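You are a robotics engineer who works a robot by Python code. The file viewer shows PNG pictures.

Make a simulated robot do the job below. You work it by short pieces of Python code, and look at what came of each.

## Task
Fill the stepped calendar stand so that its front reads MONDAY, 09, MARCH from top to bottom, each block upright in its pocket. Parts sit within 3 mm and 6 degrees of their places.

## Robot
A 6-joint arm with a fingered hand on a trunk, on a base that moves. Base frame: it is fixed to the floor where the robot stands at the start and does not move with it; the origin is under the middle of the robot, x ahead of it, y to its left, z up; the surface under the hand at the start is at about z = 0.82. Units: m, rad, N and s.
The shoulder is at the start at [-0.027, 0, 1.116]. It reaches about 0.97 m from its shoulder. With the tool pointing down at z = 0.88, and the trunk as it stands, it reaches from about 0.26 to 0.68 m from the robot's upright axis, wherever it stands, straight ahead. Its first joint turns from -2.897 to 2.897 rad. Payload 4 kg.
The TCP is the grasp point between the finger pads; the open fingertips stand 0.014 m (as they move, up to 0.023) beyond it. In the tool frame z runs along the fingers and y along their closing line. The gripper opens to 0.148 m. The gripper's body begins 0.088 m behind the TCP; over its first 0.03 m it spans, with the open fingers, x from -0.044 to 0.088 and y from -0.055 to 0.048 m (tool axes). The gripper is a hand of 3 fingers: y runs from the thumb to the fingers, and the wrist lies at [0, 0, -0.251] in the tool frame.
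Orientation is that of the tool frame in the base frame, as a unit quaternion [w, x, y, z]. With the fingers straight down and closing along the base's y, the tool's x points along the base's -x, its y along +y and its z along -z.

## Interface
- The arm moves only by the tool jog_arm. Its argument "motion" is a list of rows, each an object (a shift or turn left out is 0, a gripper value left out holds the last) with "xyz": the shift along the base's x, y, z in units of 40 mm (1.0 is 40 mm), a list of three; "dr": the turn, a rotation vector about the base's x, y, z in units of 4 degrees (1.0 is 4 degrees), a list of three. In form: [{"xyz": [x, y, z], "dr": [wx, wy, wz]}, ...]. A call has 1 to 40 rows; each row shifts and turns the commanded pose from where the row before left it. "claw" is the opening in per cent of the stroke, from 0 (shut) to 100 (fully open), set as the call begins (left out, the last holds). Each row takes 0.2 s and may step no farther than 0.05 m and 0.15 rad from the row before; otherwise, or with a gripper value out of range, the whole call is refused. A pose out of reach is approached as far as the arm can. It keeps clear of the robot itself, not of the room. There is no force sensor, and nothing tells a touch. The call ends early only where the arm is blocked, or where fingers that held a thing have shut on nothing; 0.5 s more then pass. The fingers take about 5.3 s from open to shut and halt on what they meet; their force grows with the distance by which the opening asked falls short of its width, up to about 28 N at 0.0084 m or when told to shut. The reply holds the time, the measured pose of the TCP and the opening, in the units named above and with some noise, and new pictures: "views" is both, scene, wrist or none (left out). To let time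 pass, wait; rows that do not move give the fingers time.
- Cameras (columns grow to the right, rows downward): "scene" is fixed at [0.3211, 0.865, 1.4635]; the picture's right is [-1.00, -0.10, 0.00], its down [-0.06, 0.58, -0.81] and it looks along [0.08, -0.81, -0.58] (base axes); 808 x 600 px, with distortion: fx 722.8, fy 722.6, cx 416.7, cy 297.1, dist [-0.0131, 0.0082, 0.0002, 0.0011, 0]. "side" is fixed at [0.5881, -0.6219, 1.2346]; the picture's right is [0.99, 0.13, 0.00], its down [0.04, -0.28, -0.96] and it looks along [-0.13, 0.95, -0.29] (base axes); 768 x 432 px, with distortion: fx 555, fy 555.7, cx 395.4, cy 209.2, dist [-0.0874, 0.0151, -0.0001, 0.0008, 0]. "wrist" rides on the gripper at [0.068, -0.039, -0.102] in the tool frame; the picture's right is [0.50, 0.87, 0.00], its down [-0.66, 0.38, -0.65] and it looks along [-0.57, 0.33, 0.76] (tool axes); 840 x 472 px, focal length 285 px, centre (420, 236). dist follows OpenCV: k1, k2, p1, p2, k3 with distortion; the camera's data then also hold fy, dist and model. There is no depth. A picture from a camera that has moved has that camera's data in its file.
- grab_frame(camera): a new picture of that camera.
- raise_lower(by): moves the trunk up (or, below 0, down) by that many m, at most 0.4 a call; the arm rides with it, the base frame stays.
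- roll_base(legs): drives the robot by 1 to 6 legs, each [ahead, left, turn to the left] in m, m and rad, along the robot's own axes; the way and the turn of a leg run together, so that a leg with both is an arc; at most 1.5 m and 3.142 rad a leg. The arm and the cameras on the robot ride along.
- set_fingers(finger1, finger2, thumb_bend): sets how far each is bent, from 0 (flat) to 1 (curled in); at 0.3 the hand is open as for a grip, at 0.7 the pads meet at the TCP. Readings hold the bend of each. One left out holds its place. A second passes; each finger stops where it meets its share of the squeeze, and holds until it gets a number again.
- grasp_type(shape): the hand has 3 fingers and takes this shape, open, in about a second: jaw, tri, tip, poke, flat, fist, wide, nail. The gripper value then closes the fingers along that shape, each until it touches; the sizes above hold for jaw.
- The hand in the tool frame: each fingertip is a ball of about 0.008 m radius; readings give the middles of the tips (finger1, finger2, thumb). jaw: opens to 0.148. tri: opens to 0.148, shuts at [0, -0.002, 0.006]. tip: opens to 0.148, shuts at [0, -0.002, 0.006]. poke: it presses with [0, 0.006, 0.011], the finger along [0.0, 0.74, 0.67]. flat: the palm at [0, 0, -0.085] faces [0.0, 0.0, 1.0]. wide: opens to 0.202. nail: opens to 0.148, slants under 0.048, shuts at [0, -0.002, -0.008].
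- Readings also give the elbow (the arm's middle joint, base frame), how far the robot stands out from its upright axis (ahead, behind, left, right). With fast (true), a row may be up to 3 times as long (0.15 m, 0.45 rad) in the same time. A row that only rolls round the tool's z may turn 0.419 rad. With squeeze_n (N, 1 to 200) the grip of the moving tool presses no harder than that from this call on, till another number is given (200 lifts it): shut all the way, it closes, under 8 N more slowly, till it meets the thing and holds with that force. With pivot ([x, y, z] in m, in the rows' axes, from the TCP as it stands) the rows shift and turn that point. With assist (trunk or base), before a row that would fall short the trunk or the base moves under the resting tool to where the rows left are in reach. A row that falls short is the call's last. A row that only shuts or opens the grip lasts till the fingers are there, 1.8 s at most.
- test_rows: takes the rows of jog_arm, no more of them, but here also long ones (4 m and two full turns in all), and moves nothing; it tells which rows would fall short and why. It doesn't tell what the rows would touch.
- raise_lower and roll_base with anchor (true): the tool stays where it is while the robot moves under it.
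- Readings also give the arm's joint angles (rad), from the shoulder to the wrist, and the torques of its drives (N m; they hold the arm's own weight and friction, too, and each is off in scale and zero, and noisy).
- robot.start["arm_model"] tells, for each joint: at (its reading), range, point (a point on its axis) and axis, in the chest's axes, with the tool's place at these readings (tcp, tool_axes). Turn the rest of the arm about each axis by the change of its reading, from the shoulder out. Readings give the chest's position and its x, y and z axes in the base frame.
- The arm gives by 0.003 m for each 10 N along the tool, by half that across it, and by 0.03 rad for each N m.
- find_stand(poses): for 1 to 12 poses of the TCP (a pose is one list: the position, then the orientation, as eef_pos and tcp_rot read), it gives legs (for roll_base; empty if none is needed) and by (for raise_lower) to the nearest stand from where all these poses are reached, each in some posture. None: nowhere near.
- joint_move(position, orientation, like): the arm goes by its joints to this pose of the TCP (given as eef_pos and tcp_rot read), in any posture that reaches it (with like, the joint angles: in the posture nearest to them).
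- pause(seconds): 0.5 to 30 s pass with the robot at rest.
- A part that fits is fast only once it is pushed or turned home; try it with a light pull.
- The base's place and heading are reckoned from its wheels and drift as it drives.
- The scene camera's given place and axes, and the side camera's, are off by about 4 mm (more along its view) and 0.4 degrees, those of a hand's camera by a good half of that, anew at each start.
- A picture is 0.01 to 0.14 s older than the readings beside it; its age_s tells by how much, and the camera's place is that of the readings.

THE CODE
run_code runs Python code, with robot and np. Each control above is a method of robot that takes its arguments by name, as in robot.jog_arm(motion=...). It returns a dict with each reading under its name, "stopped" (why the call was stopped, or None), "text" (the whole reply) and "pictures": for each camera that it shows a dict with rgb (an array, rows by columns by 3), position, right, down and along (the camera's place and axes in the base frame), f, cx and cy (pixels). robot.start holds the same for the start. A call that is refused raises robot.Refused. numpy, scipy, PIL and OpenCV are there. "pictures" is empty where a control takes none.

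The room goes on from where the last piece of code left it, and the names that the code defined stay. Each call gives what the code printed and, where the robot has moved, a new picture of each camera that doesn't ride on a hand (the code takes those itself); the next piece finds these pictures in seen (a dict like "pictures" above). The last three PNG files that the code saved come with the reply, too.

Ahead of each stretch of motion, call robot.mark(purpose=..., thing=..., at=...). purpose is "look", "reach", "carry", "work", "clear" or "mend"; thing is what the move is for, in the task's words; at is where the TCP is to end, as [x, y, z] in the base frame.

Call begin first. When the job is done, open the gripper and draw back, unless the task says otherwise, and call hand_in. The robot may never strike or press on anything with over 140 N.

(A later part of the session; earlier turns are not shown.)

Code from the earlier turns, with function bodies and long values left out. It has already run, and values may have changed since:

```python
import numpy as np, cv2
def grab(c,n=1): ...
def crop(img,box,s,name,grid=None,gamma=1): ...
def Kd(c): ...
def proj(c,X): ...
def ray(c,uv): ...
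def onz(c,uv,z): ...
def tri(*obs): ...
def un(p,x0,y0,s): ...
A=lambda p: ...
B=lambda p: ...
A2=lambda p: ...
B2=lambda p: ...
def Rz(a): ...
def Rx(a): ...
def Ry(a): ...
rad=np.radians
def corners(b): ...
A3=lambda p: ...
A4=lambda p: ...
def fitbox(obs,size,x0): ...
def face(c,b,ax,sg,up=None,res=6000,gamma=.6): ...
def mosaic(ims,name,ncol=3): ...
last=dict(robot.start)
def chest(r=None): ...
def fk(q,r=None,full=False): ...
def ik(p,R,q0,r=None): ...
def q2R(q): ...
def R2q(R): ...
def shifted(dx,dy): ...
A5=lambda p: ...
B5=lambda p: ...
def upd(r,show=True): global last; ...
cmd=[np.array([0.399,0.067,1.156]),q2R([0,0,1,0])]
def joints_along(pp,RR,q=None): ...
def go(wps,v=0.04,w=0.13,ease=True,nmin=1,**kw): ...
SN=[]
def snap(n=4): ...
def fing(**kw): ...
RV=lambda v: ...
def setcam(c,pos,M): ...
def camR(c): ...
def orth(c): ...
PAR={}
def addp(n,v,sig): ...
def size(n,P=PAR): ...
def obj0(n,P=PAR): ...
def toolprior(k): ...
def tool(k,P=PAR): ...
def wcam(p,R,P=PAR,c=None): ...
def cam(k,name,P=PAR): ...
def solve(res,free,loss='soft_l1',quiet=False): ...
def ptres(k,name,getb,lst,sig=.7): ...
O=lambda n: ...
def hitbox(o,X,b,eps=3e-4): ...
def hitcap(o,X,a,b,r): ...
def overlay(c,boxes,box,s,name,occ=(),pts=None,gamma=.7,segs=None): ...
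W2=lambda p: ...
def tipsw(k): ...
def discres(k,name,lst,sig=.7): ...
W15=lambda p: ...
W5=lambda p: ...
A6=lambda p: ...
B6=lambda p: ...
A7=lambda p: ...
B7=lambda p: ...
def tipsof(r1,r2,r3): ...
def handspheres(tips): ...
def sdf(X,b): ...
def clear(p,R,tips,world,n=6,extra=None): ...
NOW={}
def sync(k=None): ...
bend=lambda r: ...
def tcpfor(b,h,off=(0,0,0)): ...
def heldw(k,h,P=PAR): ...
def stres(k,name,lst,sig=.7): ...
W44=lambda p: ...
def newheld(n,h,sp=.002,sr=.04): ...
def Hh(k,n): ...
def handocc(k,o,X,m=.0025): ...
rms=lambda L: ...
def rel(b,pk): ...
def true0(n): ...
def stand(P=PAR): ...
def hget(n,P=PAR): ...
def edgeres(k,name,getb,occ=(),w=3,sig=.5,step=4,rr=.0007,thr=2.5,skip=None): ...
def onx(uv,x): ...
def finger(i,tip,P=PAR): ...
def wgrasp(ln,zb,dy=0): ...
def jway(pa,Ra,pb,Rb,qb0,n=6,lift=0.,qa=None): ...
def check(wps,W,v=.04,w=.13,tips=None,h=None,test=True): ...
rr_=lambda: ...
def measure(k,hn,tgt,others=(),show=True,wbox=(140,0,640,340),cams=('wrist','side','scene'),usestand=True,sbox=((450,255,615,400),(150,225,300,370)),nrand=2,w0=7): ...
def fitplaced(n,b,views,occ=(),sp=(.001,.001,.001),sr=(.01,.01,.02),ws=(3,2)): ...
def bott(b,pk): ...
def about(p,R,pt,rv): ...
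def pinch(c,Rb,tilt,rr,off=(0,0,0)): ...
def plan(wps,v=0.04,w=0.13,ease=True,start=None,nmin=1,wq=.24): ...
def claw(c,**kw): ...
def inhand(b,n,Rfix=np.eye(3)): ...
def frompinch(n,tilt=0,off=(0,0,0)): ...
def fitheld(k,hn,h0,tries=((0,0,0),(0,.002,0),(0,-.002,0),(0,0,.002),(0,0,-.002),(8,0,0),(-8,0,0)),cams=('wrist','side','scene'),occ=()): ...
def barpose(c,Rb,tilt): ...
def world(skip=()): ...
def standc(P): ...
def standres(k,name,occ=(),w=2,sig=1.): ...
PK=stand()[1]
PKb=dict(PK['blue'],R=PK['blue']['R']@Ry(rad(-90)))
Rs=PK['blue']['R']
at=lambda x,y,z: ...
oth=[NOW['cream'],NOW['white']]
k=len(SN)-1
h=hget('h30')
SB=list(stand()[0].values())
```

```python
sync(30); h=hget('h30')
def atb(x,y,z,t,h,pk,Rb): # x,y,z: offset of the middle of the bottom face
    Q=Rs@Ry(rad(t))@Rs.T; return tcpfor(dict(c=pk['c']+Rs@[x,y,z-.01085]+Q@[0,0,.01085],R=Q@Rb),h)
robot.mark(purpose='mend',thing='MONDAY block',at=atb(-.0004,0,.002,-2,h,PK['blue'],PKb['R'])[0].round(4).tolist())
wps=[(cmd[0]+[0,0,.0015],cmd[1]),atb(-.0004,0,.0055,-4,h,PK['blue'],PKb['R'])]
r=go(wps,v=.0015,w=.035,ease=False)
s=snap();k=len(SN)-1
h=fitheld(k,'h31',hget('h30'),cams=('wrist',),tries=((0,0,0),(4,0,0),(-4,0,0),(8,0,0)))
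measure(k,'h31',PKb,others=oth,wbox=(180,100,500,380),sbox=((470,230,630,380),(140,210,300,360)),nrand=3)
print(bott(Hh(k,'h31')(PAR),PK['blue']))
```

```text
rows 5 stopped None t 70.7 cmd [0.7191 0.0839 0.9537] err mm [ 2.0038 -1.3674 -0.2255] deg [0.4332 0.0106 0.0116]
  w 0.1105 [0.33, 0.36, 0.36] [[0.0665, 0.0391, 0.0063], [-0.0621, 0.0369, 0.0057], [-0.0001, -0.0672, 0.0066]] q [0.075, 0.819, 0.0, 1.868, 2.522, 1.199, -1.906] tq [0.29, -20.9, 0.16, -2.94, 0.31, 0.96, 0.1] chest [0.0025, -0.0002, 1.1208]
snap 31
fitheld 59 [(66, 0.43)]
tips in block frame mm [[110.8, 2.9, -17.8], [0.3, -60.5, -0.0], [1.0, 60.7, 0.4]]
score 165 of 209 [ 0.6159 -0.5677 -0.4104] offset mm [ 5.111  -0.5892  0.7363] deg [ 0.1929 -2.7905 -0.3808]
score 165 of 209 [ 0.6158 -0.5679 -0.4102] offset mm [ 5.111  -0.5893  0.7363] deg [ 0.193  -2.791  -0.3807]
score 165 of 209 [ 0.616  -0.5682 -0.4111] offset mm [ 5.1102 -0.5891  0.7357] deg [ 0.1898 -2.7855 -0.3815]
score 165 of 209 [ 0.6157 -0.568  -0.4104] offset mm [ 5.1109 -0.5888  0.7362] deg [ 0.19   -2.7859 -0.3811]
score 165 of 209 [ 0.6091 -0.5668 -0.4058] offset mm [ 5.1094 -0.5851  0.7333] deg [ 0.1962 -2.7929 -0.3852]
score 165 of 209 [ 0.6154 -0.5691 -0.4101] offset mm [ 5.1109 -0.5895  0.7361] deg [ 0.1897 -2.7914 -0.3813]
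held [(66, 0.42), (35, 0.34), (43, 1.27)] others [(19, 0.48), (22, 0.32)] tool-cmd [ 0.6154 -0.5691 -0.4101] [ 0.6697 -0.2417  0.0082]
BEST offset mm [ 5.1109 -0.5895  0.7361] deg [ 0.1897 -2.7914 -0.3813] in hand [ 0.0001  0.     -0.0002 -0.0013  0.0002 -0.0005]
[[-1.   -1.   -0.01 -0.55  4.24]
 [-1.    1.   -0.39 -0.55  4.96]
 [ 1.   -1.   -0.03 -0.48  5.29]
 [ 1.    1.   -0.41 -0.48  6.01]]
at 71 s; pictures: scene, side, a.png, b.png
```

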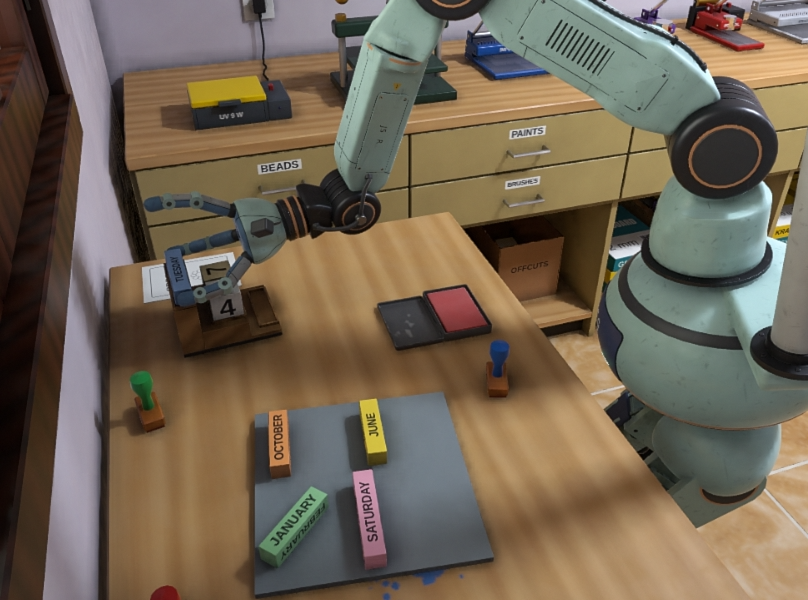

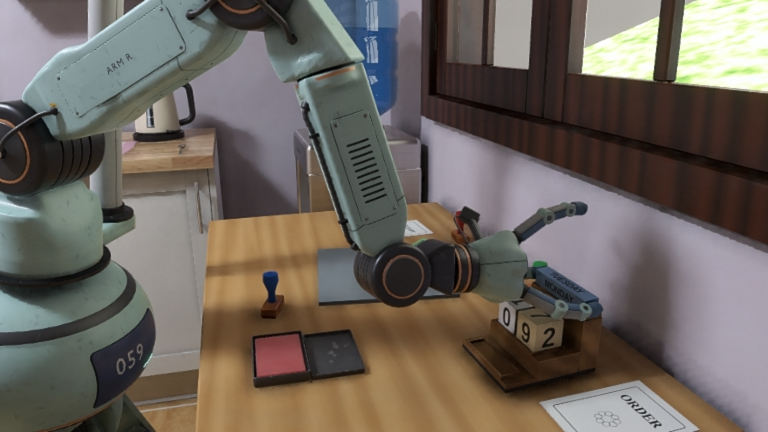

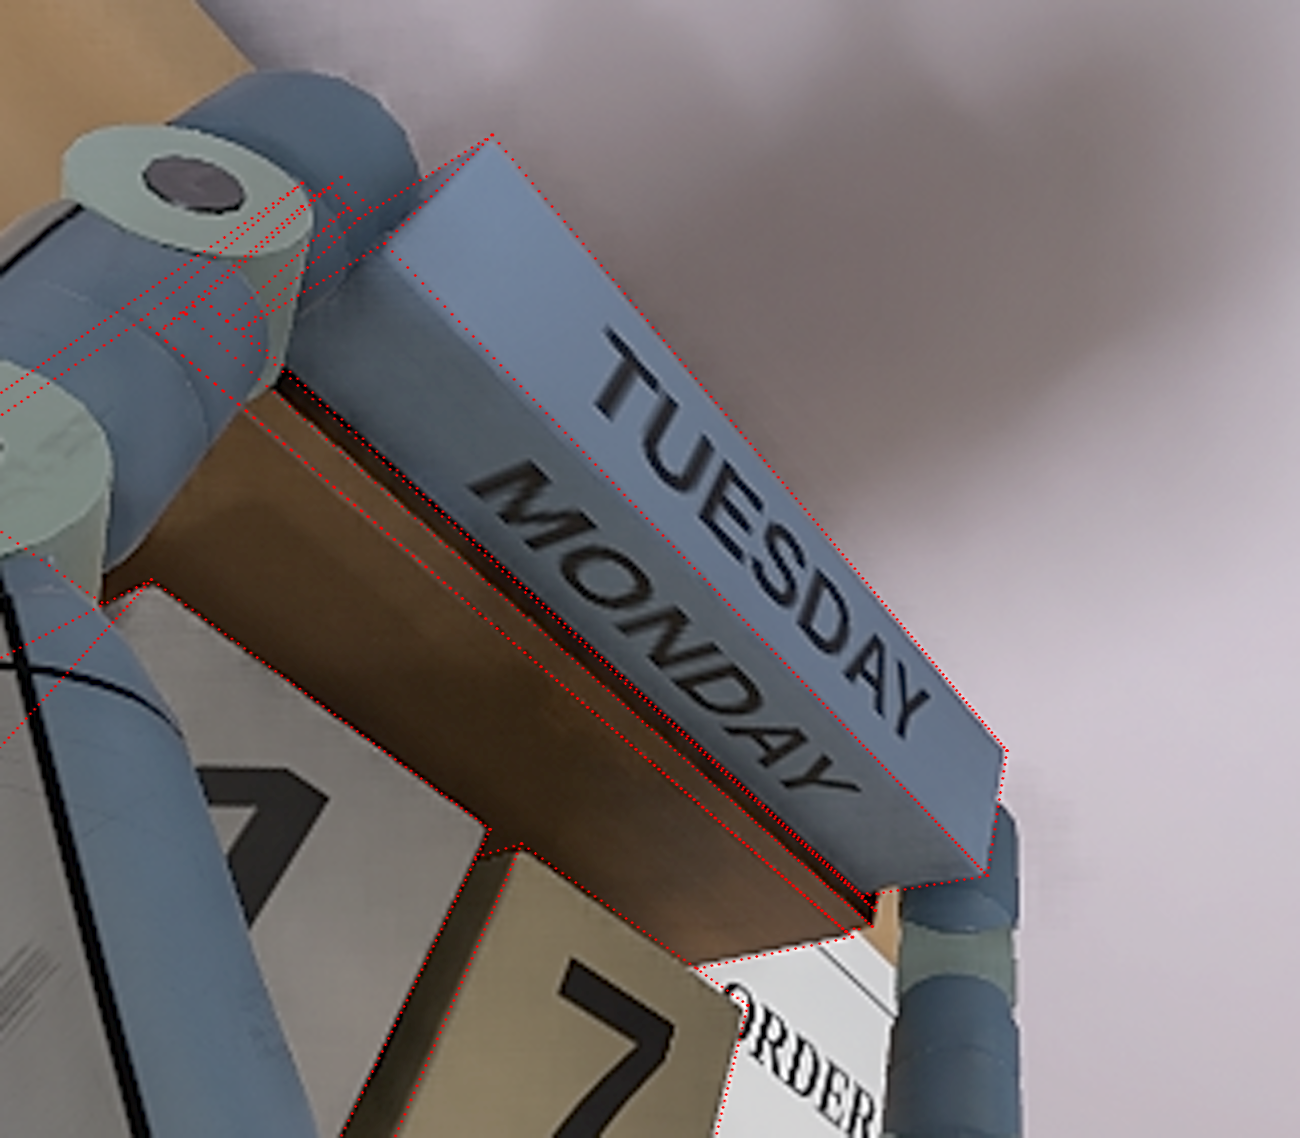

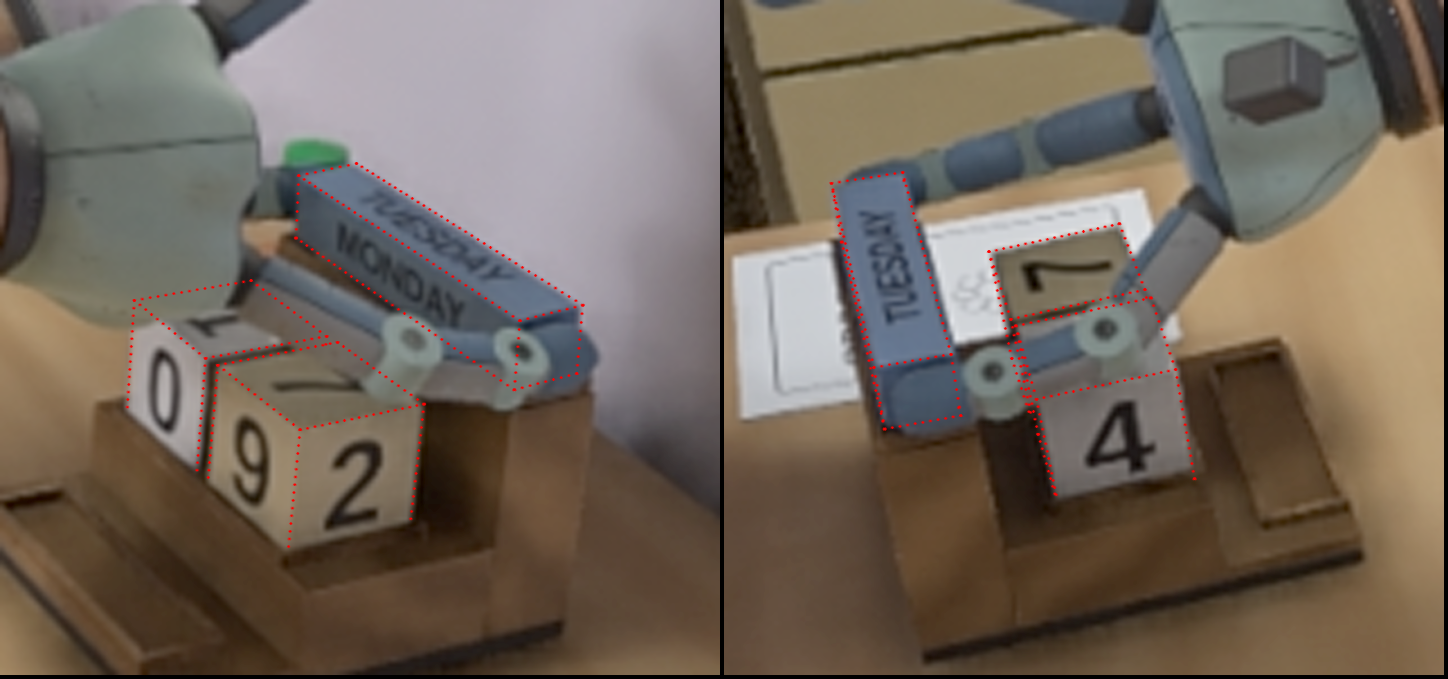

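```python
sync(31)
r=go([(cmd[0]+Rs@[-.0003,.0004,0],cmd[1]),(cmd[0]+Rs@[-.0003,.0004,-.0023],RV(Rs@[-rad(.25),0,0])@cmd[1])],v=.0008,ease=False)
s=snap();k=len(SN)-1
h=fitheld(k,'h32',hget('h31'),cams=('wrist',),tries=((0,0,0),(4,0,0),(-4,0,0),(-8,0,0)))
measure(k,'h32',PKb,others=oth,wbox=(180,100,500,380),sbox=((470,230,630,380),(140,210,300,360)),nrand=2)
print(bott(Hh(k,'h32')(PAR),PK['blue']))
print(clear(*tool(k),last['fingertips'],world(['blue']),6))
```

```text
rows 5 stopped None t 71.8 cmd [0.7193 0.0835 0.951 ] err mm [ 0.6399  0.0869 -0.3154] deg [-0.5087  0.2008 -0.1118]
  w 0.1105 [0.33, 0.35, 0.36] [[0.0665, 0.0391, 0.0063], [-0.0621, 0.0369, 0.0057], [-0.0001, -0.0672, 0.0066]] q [0.073, 0.82, 0.0, 1.869, 2.527, 1.197, -1.918] tq [0.1, -20.77, 0.15, -2.67, 0.3, 0.89, 0.07] chest [0.0025, -0.0002, 1.1208]
snap 32
fitheld 58 [(67, 0.64)]
tips in block frame mm [[110.6, 2.8, -19.4], [0.3, -60.5, 0.0], [1.1, 60.7, 0.7]]
score 169 of 208 [0.0075 0.2453 0.4809] offset mm [ 3.4052 -0.1086  1.0245] deg [ 0.1524 -3.2664 -0.1701]
score 169 of 208 [0.0075 0.2453 0.481 ] offset mm [ 3.4052 -0.1086  1.0245] deg [ 0.1525 -3.2668 -0.1701]
score 169 of 208 [0.0075 0.2453 0.4809] offset mm [ 3.4052 -0.1086  1.0245] deg [ 0.1524 -3.2663 -0.1701]
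score 169 of 208 [0.0159 0.2493 0.4745] offset mm [ 3.4049 -0.1049  1.0263] deg [ 0.1533 -3.2618 -0.1722]
score 169 of 208 [0.0114 0.2451 0.4774] offset mm [ 3.4053 -0.1051  1.0267] deg [ 0.1556 -3.2637 -0.1727]
held [(67, 0.5), (35, 0.33), (42, 1.18)] others [(18, 0.48), (23, 0.26)] tool-cmd [0.0159 0.2493 0.4745] [-0.1323  0.0482 -0.0806]
BEST offset mm [ 3.4049 -0.1049  1.0263] deg [ 0.1533 -3.2618 -0.1722] in hand [ 0.0002 -0.     -0.0004  0.0041 -0.003   0.0026]
[[-1.   -1.   -0.24 -0.1   2.65]
 [-1.    1.   -0.54 -0.1   2.97]
 [ 1.   -1.   -0.28 -0.04  3.88]
 [ 1.    1.   -0.58 -0.04  4.2 ]]
[(0.9, 'f2tip', 'topR'), (1.0, 'f2dist', 'topF'), (1.0, 'f2dist', 'topR'), (2.7, 'thtip', 'topL'), (3.0, 'thdist', 'topF'), (3.0, 'thdist', 'topL')]
at 72 s; pictures: scene, side, a.png, b.png
```

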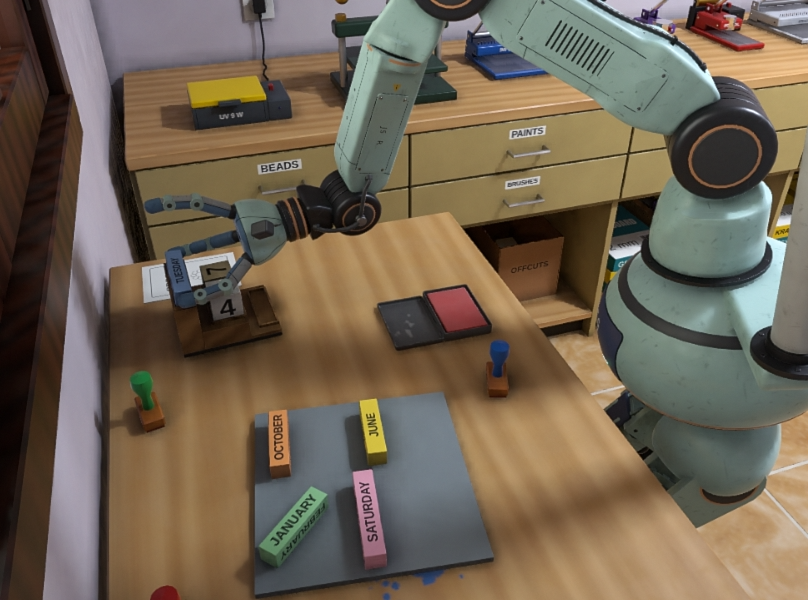

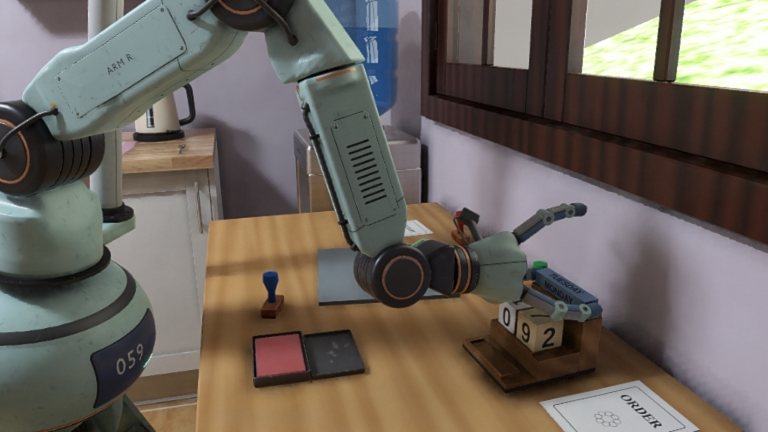

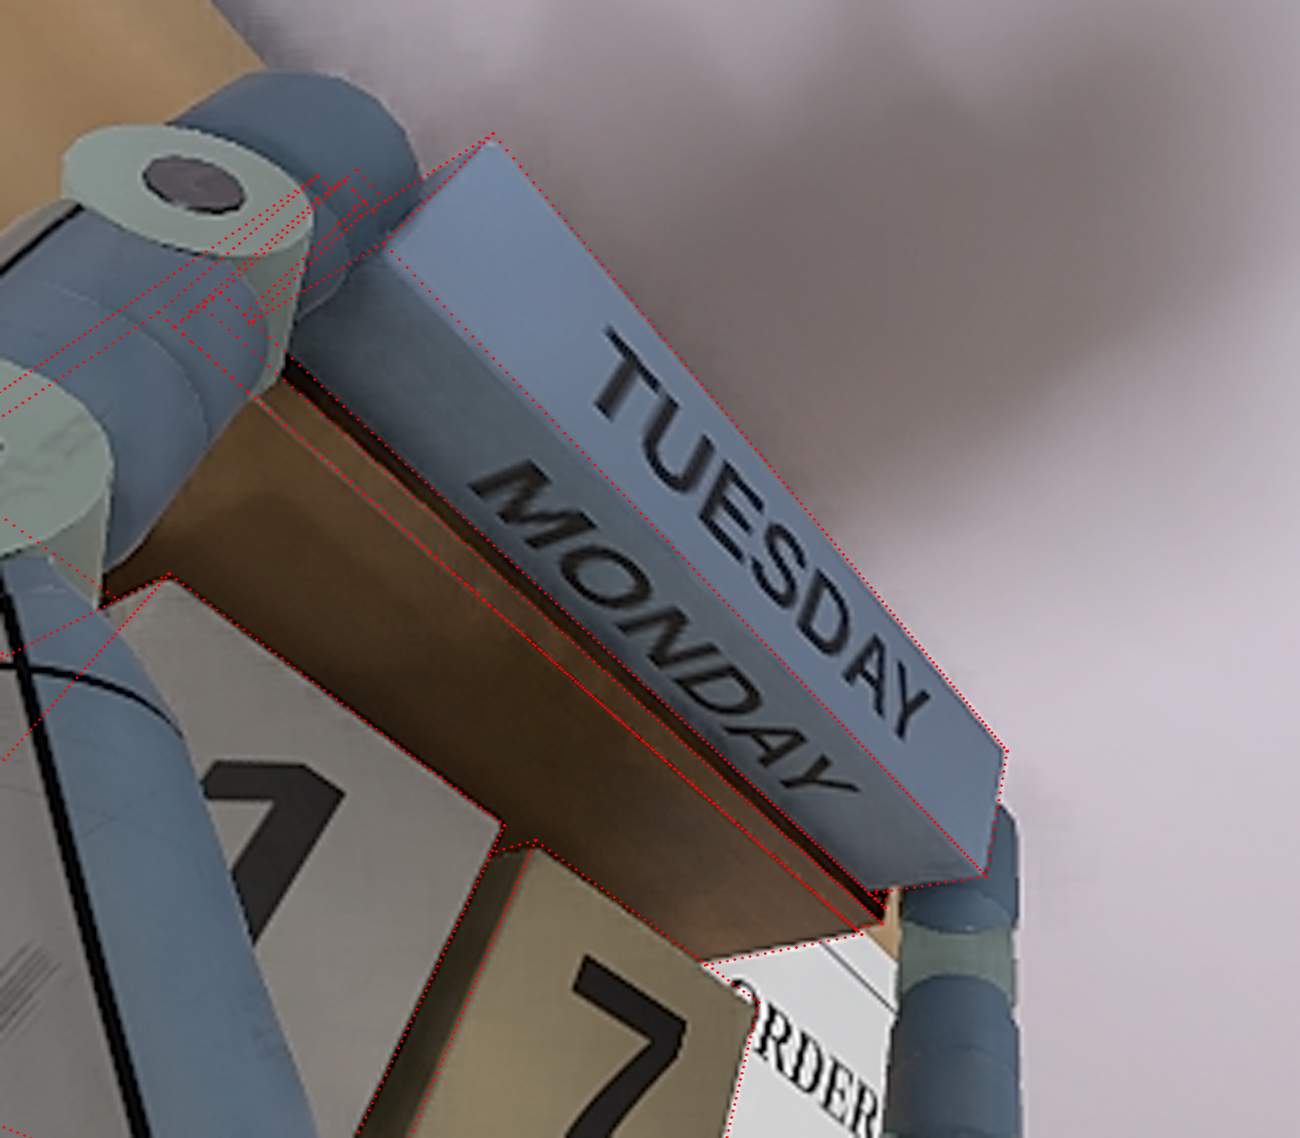

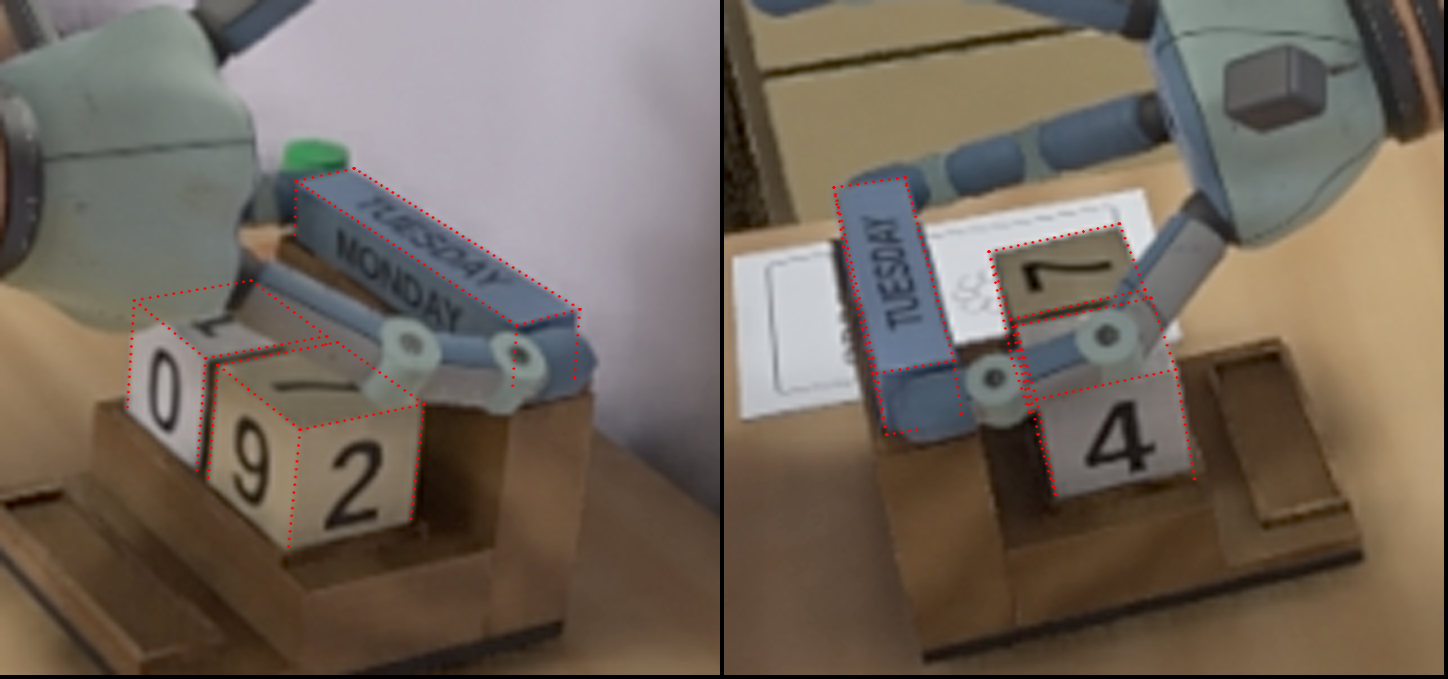

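```python
r=go([(cmd[0]+Rs@[0.0001,0,-.0015],cmd[1])],v=.0008,ease=False)
robot.mark(purpose='clear',thing='MONDAY block',at=(cmd[0]+Rs@[-.025,0,.03]).round(4).tolist())
r=fing(finger2=bend(.078),thumb_bend=bend(.0745)); print(rr_())
s=snap();k=len(SN)-1
NOW['blue']=fitplaced('blue',PK['blue'],[(k,'side'),(k,'scene')],occ=oth,sr=(.02,.05,.01))
measure(k,None,None,others=oth+[NOW['blue']],wbox=(180,100,500,380),sbox=((470,230,630,380),(140,210,300,360)),nrand=0)
print(clear(*tool(k),last['fingertips'],world(),8))
```

```text
rows 2 stopped None t 72.5 cmd [0.7193 0.0836 0.9495] err mm [ 1.8513  0.4405 -0.0154] deg [-0.5087  0.2008 -0.1118]
  w 0.1105 [0.33, 0.35, 0.36] [[0.0665, 0.0391, 0.0063], [-0.0621, 0.0369, 0.0057], [-0.0001, -0.0672, 0.0066]] q [0.073, 0.826, 0.0, 1.868, 2.527, 1.199, -1.918] tq [0.31, -20.39, 0.31, -3.25, 0.25, 1.06, 0.09] chest [0.0025, -0.0002, 1.1208]
fingers None 73.8 0.1147 [0.33, 0.32, 0.34] [[0.0665, 0.0391, 0.0063], [-0.0664, 0.0393, 0.0042], [0.0002, -0.0738, 0.0062]] err [ 1.7513  0.3405 -0.0154] [0.14, -20.22, 0.03, -3.13, 0.24, 0.95, 0.11]
[0.0771, 0.0772, 0.0738]
snap 33
blue [(37, 0.32), (38, 1.56)] offset mm [ 0.3465 -0.2192  0.3658] deg [-0.0778 -0.1785  0.2492]
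score 114 of 129 [-0.1095  0.5038  0.2403]
score 114 of 129 [-0.1076  0.5019  0.2394]
score 114 of 129 [-0.1092  0.5046  0.2401]
held [] others [(19, 0.6), (24, 0.24), (62, 0.38)] tool-cmd [-0.1076  0.5019  0.2394] [-0.3494  0.0335 -0.0367]
[(-0.1, 'f2tip', 'topR'), (0.2, 'f2dist', 'topF'), (0.4, 'f2dist', 'topR'), (1.2, 'thdist', 'topF'), (1.4, 'f2tip', 'blue'), (1.4, 'thdist', 'topL'), (1.6, 'thtip', 'topL'), (1.7, 'f2dist', 'blue')]
at 74 s; pictures: scene, side, a.png, b.png
```

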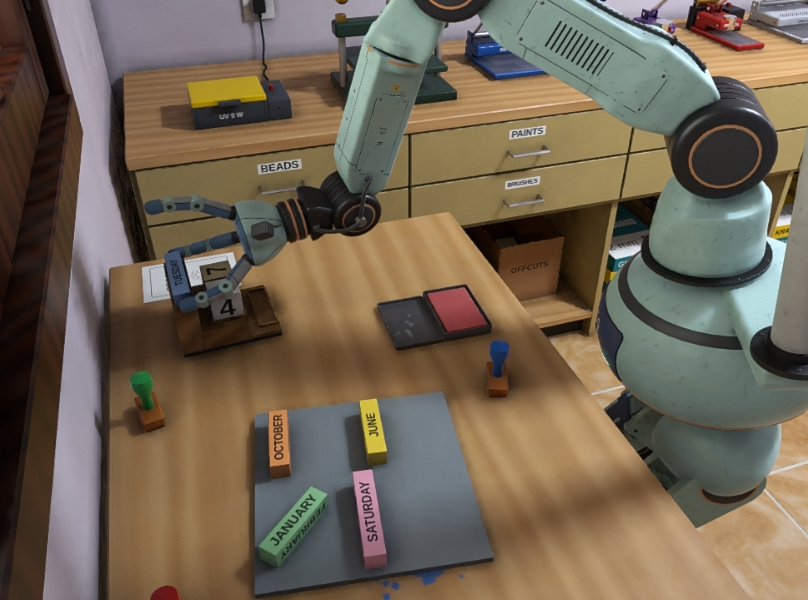

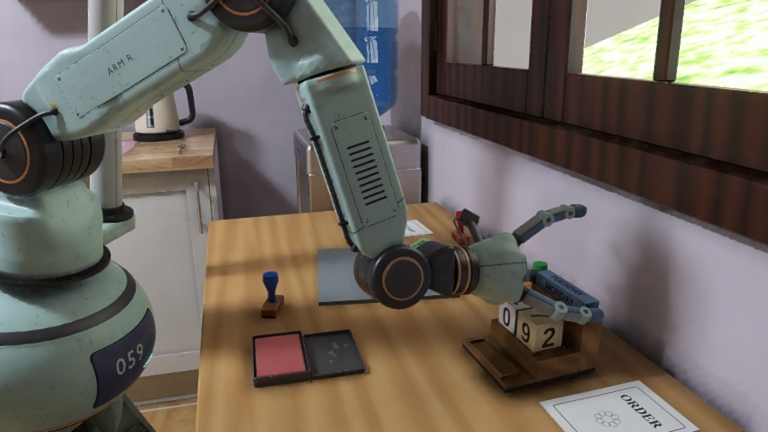

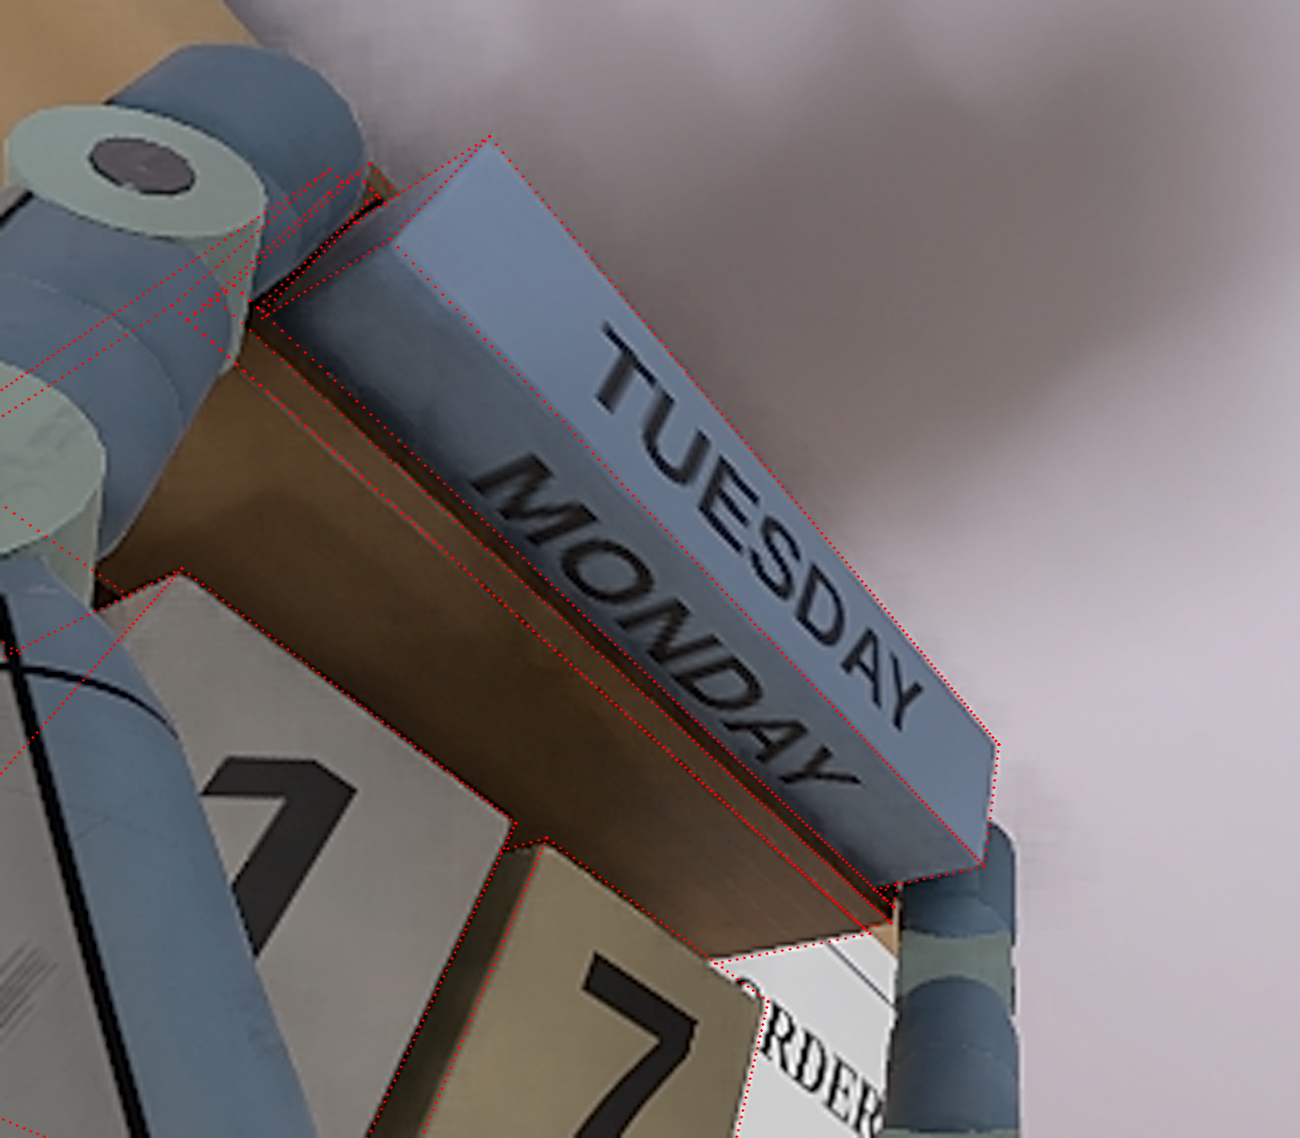

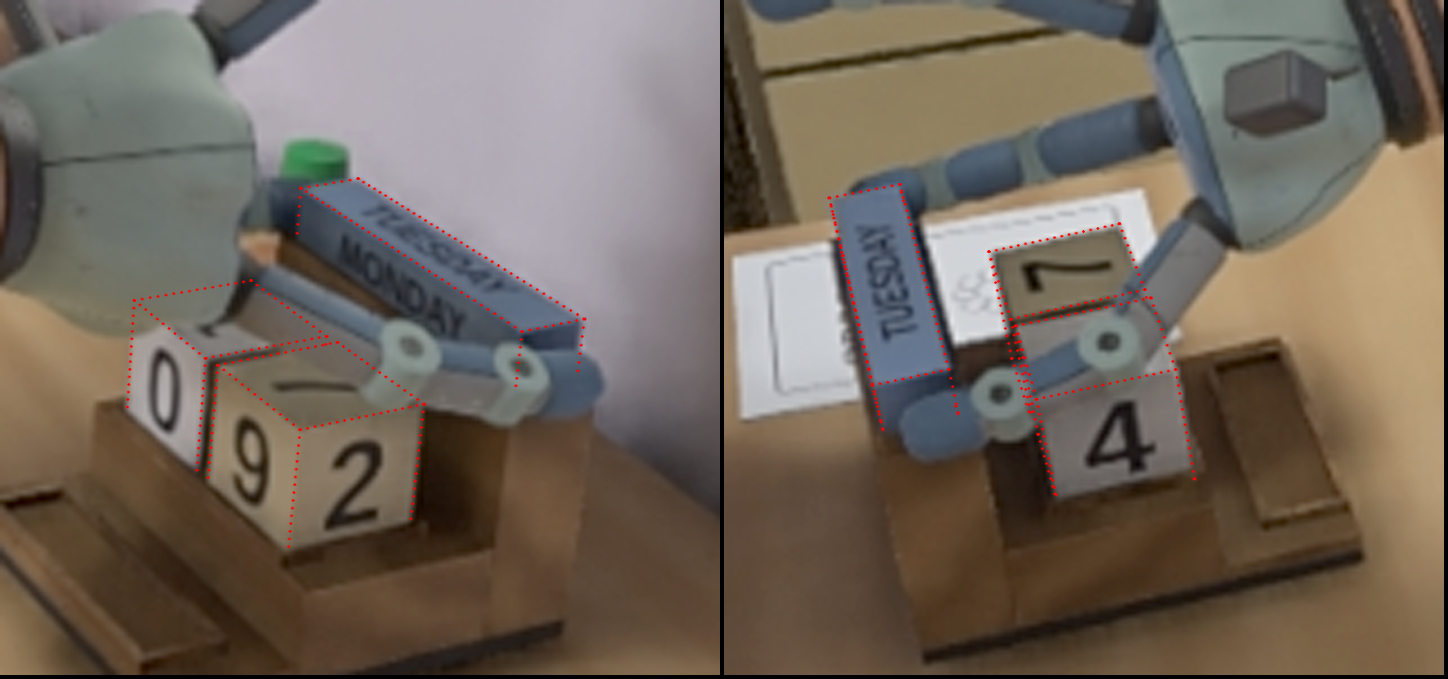

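```python
sync(33)
wps=[(cmd[0]+Rs@[-.002,0,.006],cmd[1]),(cmd[0]+Rs@[-.025,0,.028],cmd[1])]
check(wps,world(),v=.009,test=False)
r=go(wps,v=.009)
gb=true0('green'); pg,Rg=pinch(gb['c'],gb['R'],0,.0594,(0,0,.0007)); pb=pg+[0,0,.032]
wps=jway(cmd[0],cmd[1],pb,Rg,[-.7,.85,0,1.35,-.1,.85,2.2],n=8,lift=.035)+[(pb,Rg)]
J=check(wps,world(),v=.035,w=.12); print(J[::3])
print(clear(pg,Rg,tipsof(.069,.069,.069),world(),7))
```

```text
rows 5 max dq [0.0086 0.0249 0.0281 0.0077 0.0078 0.0032 0.    ] end [ 0.1018  0.7368  1.9705  2.5007  1.2226 -1.9165  0.    ] ikerr 1.7185588871233413e-08
[-0.1, 1.4, 1.4, 5.8, 12.9, 17.0] (-0.1, 'f2tip', 'topR')
rows 5 stopped None t 75.1 cmd [0.6971 0.0724 0.9778] err mm [-1.5044 -0.3441 -0.3548] deg [-0.2002  0.3177 -0.1191]
  w 0.1165 [0.33, 0.32, 0.33] [[0.0665, 0.0391, 0.0063], [-0.0669, 0.04, 0.0051], [0.0004, -0.0742, 0.0065]] q [0.103, 0.735, 0.0, 1.972, 2.499, 1.216, -1.916] tq [0.12, -18.95, 0.04, -3.08, 0.17, 1.0, 0.13] chest [0.0024, -0.0003, 1.1208]
rows 28 max dq [0.061  0.0237 0.0714 0.1238 0.0887 0.1828 0.    ] end [-0.6936  0.8372  1.2655 -0.1121  0.9332  2.2271  0.    ] ikerr 1.0912982828934412e-08
[16.3, 11.3, 5.5, 0.7, -2.0, -2.6, -0.6, -0.8, 2.2, 10.5, 19.2, 26.7, 35.9, 47.1, 58.9, 62.6, 55.9, 47.7, 45.2, 46.7, 51.0, 57.5, 58.1, 57.3, 52.6, 46.8, 32.1, 23.6, 19.6] (-2.6, 'f2tip', 'blue')
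every row is in reach
fingertips at the last pose, as now bent (base frame): [[0.587, 0.365, 0.871], [0.454, 0.35, 0.871], [0.509, 0.471, 0.872]]
[[ 0.1016  0.7368  1.9704  2.501   1.2225 -1.9166  0.    ]
 [ 0.1417  0.7309  1.9004  2.1949  1.1943 -1.5524  0.    ]
 [ 0.1555  0.7548  1.7703  1.8609  1.2155 -1.1049  0.    ]
 [ 0.1309  0.7933  1.6019  1.5558  1.2674 -0.6422  0.    ]
 [ 0.0669  0.8364  1.4133  1.274   1.3302 -0.173   0.    ]
 [-0.0348  0.869   1.2407  1.0088  1.3765  0.2863  0.    ]
 [-0.168   0.8904  1.1102  0.7516  1.3928  0.7289  0.    ]
 [-0.3278  0.8864  1.0667  0.4916  1.3341  1.1652  0.    ]
 [-0.5041  0.8582  1.1297  0.222   1.1739  1.6311  0.    ]
 [-0.669   0.8321  1.2586 -0.0615  0.9501  2.1416  0.    ]]
[(4.0, 'f2tip', 'tray'), (4.0, 'thtip', 'tray'), (7.3, 'thdist', 'green'), (8.1, 'f2tip', 'green'), (8.1, 'thtip', 'green'), (9.1, 'f2dist', 'green'), (11.2, 'f1tip', 'table')]
at 75 s; pictures: scene, side
```

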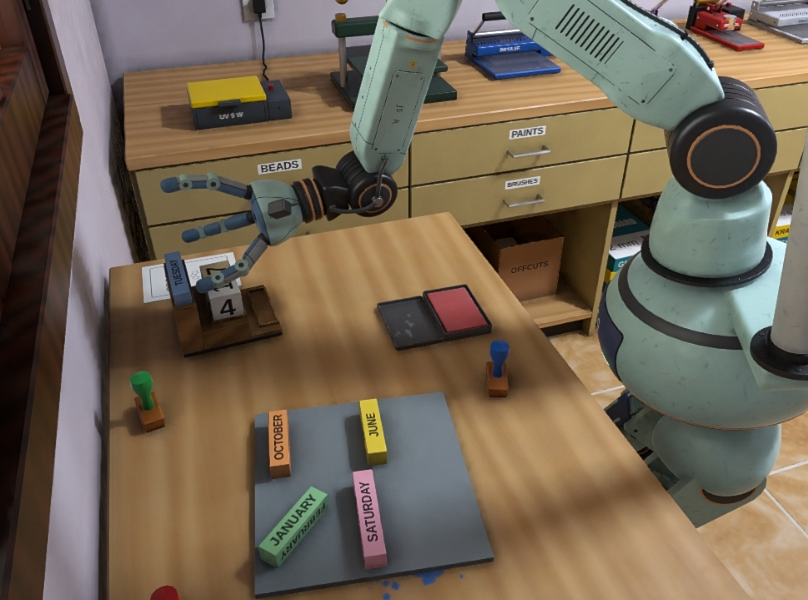

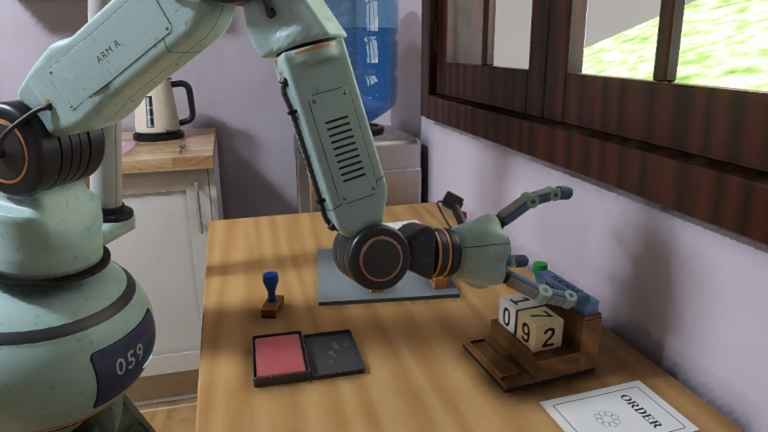

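```python
pw=lambda c,az,t:pinch(np.array(c),Rz(rad(az)),t,.0715)
wps=[pw([.655,.10,.965],36,68),pw([.60,.16,.965],44,45),pw([.555,.24,.945],38,18),pw([.52,.33,.915],10,2),(pb,Rg)]
J=check(wps,world(),v=.035,w=.12); print(J[::3])
rows,pp,RR=plan(wps,v=.035,w=.12); Wd=world()
assert J[:,-1].max()<1e-4 and min(clear(p,R,last['fingertips'],Wd,1)[0][0] for p,R in zip(pp,RR))>12
robot.mark(purpose='reach',thing='MARCH block',at=pg.round(4).tolist())
r=go(wps,v=.035,w=.12,claw=82)
s=snap();k=len(SN)-1
rest=[true0(n) for n in('green','yellow','pink','orange')]
measure(k,None,None,others=rest,usestand=False,wbox=(0,0,840,472),sbox=((340,180,500,300),(220,450,380,595)),nrand=1)
```

```text
rows 24 max dq [0.0583 0.0996 0.0935 0.233  0.1486 0.2521 0.    ] end [-0.6936  0.8372  1.2655 -0.1121  0.9332  2.2271  0.    ] ikerr 3.7908535417548405e-08
[16.3, 22.5, 36.6, 44.4, 49.0, 51.9, 53.0, 55.2, 59.5, 63.9, 68.7, 74.2, 81.2, 91.1, 85.9, 79.8, 73.5, 67.8, 60.0, 51.7, 42.4, 33.5, 25.2, 21.9, 19.6] (16.3, 'f2tip', 'blue')
every row is in reach
fingertips at the last pose, as now bent (base frame): [[0.587, 0.365, 0.871], [0.454, 0.35, 0.871], [0.509, 0.471, 0.872]]
[[ 0.1016  0.7368  1.9704  2.501   1.2225 -1.9166  0.    ]
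 [ 0.0679  0.5084  2.0392  2.2336  0.8598 -1.7048  0.    ]
 [-0.0922  0.3821  1.99    1.7285  0.4647 -1.1948  0.    ]
 [-0.2238  0.3727  1.9146  1.0746  0.3118 -0.4466  0.    ]
 [-0.3263  0.4092  1.8229  0.4081  0.3515  0.3067  0.    ]
 [-0.4787  0.5364  1.6075 -0.0578  0.6286  1.0155  0.    ]
 [-0.5796  0.7076  1.353  -0.1174  0.9088  1.4734  0.    ]
 [-0.6489  0.7934  1.2797 -0.1167  0.946   1.9092  0.    ]
 [-0.6936  0.8372  1.2655 -0.1121  0.9332  2.2271  0.    ]]
rows 24 stopped None t 80.4 cmd [0.5158 0.3967 0.8779] err mm [0.4575 0.874  0.9806] deg [ 0.1087  0.1201 -0.09  ]
  w 0.1205 [0.37, 0.37, 0.38] [[0.0594, 0.0345, 0.0067], [-0.0585, 0.0343, 0.0064], [0.0005, -0.0693, 0.006]] q [-0.691, 0.838, 0.0, 1.262, -0.106, 0.937, 2.222] tq [-1.72, -22.71, 0.06, -5.25, 0.0, -0.14, 0.05] chest [0.0025, -0.0002, 1.1208]
snap 34
score 202 of 211 [ 1.093  -0.3219  0.5484]
score 202 of 211 [ 1.0931 -0.3234  0.5497]
score 202 of 211 [ 1.0938 -0.3229  0.5507]
score 202 of 211 [ 1.0931 -0.3219  0.5484]
held [] others [(70, 0.23), (41, 0.17), (61, 0.2), (39, 0.23)] tool-cmd [ 1.0931 -0.3234  0.5497] [ 0.1843  0.3823 -0.4047]
at 80 s; pictures: scene, side, a.png, b.png
```

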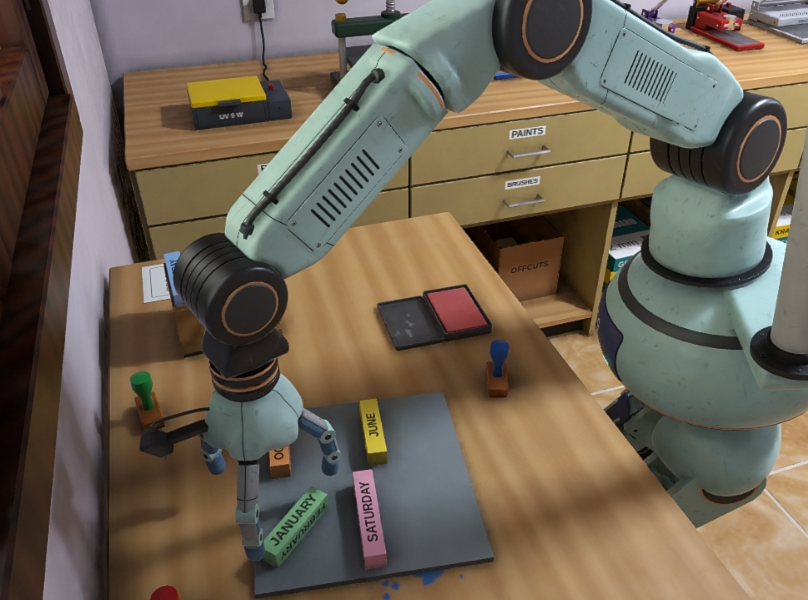

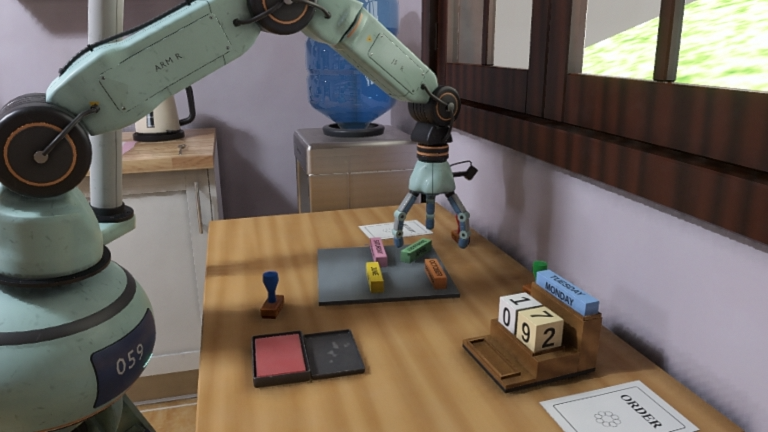

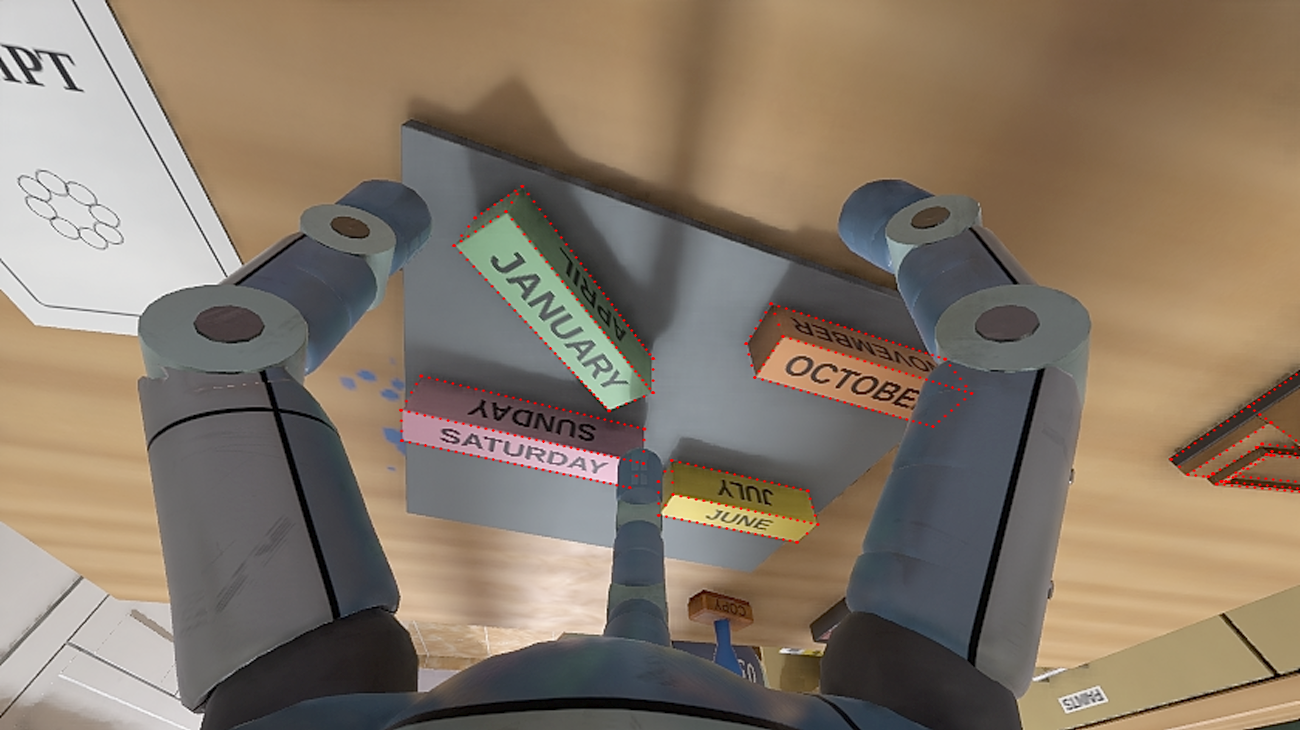

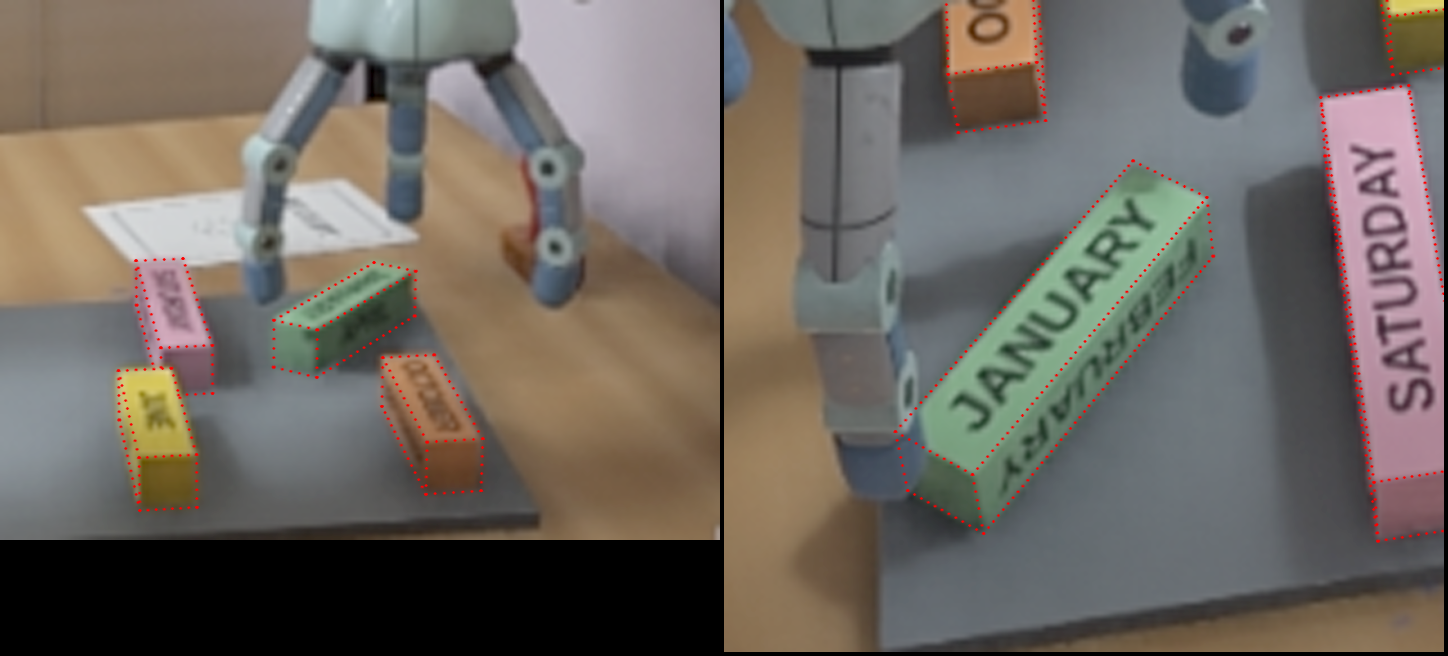

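```python
sync(34)
pg,Rg=pinch(gb['c'],gb['R'],-3,.0594,(0.0005,0,.0007))
print(clear(pg,Rg,tipsof(.065,.065,.065),world(),5))
r=go([(pg,Rg)],v=.012,claw=77)
r=fing(finger2=bend(.054),thumb_bend=bend(.056)); print(rr_())
def sepinfo(): T=np.array(last['fingertips']); print('sep',np.linalg.norm(T[1]-T[2]),'f2 side',T[1]@np.array([.5,.866,0]))
sepinfo()
s=snap();k=len(SN)-1
rest=rest[1:]
h=fitheld(k,'h35',frompinch('green',-3),cams=('wrist',))
measure(k,'h35',gb,others=rest,usestand=False,wbox=(150,60,550,380),sbox=((340,180,500,300),(220,450,380,595)),nrand=0)
```

```text
[(4.2, 'f2tip', 'tray'), (4.2, 'thtip', 'tray'), (4.3, 'thdist', 'green'), (4.6, 'f2tip', 'green'), (4.6, 'thtip', 'green')]
rows 3 stopped None t 81.5 cmd [0.5165 0.3964 0.8444] err mm [ 0.8526  0.7922 -0.4568] deg [-0.0914 -0.1567  0.3742]
  w 0.1103 [0.4, 0.39, 0.41] [[0.0557, 0.0317, 0.0058], [-0.056, 0.0328, 0.0062], [0.0001, -0.0649, 0.0061]] q [-0.67, 0.909, 0.0, 1.223, -0.052, 0.923, 2.164] tq [-1.42, -23.31, 0.05, -5.01, 0.16, -0.06, 0.03] chest [0.0026, -0.0002, 1.1208]
fingers None 82.5 0.0896 [0.39, 0.43, 0.43] [[0.0561, 0.0332, 0.0064], [-0.0496, 0.0298, 0.0061], [0.0001, -0.0551, 0.0062]] err [ 0.7526  0.5922 -0.2568] [-1.73, -23.12, 0.15, -4.81, 0.1, -0.07, 0.03]
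[0.0652, 0.0579, 0.0551]
sep 0.09837738561275147 f2 side 0.0010068000000000006
snap 35
fitheld 85 [(91, 0.3)]
tips in block frame mm [[93.3, 0.6, -5.6], [0.0, -49.0, -0.2], [1.0, 49.4, 0.5]]
score 252 of 282 [ 0.1727  0.1977 -0.255 ] offset mm [ 1.9684 -1.4192 -0.0168] deg [-0.2873 -0.6732  0.3417]
score 252 of 282 [ 0.1729  0.1977 -0.255 ] offset mm [ 1.9685 -1.4191 -0.0169] deg [-0.2874 -0.6731  0.3417]
score 252 of 282 [ 0.1725  0.1978 -0.2549] offset mm [ 1.9683 -1.4191 -0.0171] deg [-0.2882 -0.6705  0.3416]
held [(93, 0.32), (19, 1.27), (59, 0.68)] others [(20, 0.19), (60, 0.24), (31, 0.17)] tool-cmd [ 0.1727  0.1977 -0.255 ] [ 0.0833 -0.0925  0.2183]
BEST offset mm [ 1.9684 -1.4192 -0.0168] deg [-0.2873 -0.6732  0.3417] in hand [ 0.     -0.      0.     -0.0006  0.0046  0.0016]
at 83 s; pictures: scene, side, a.png, b.png
```

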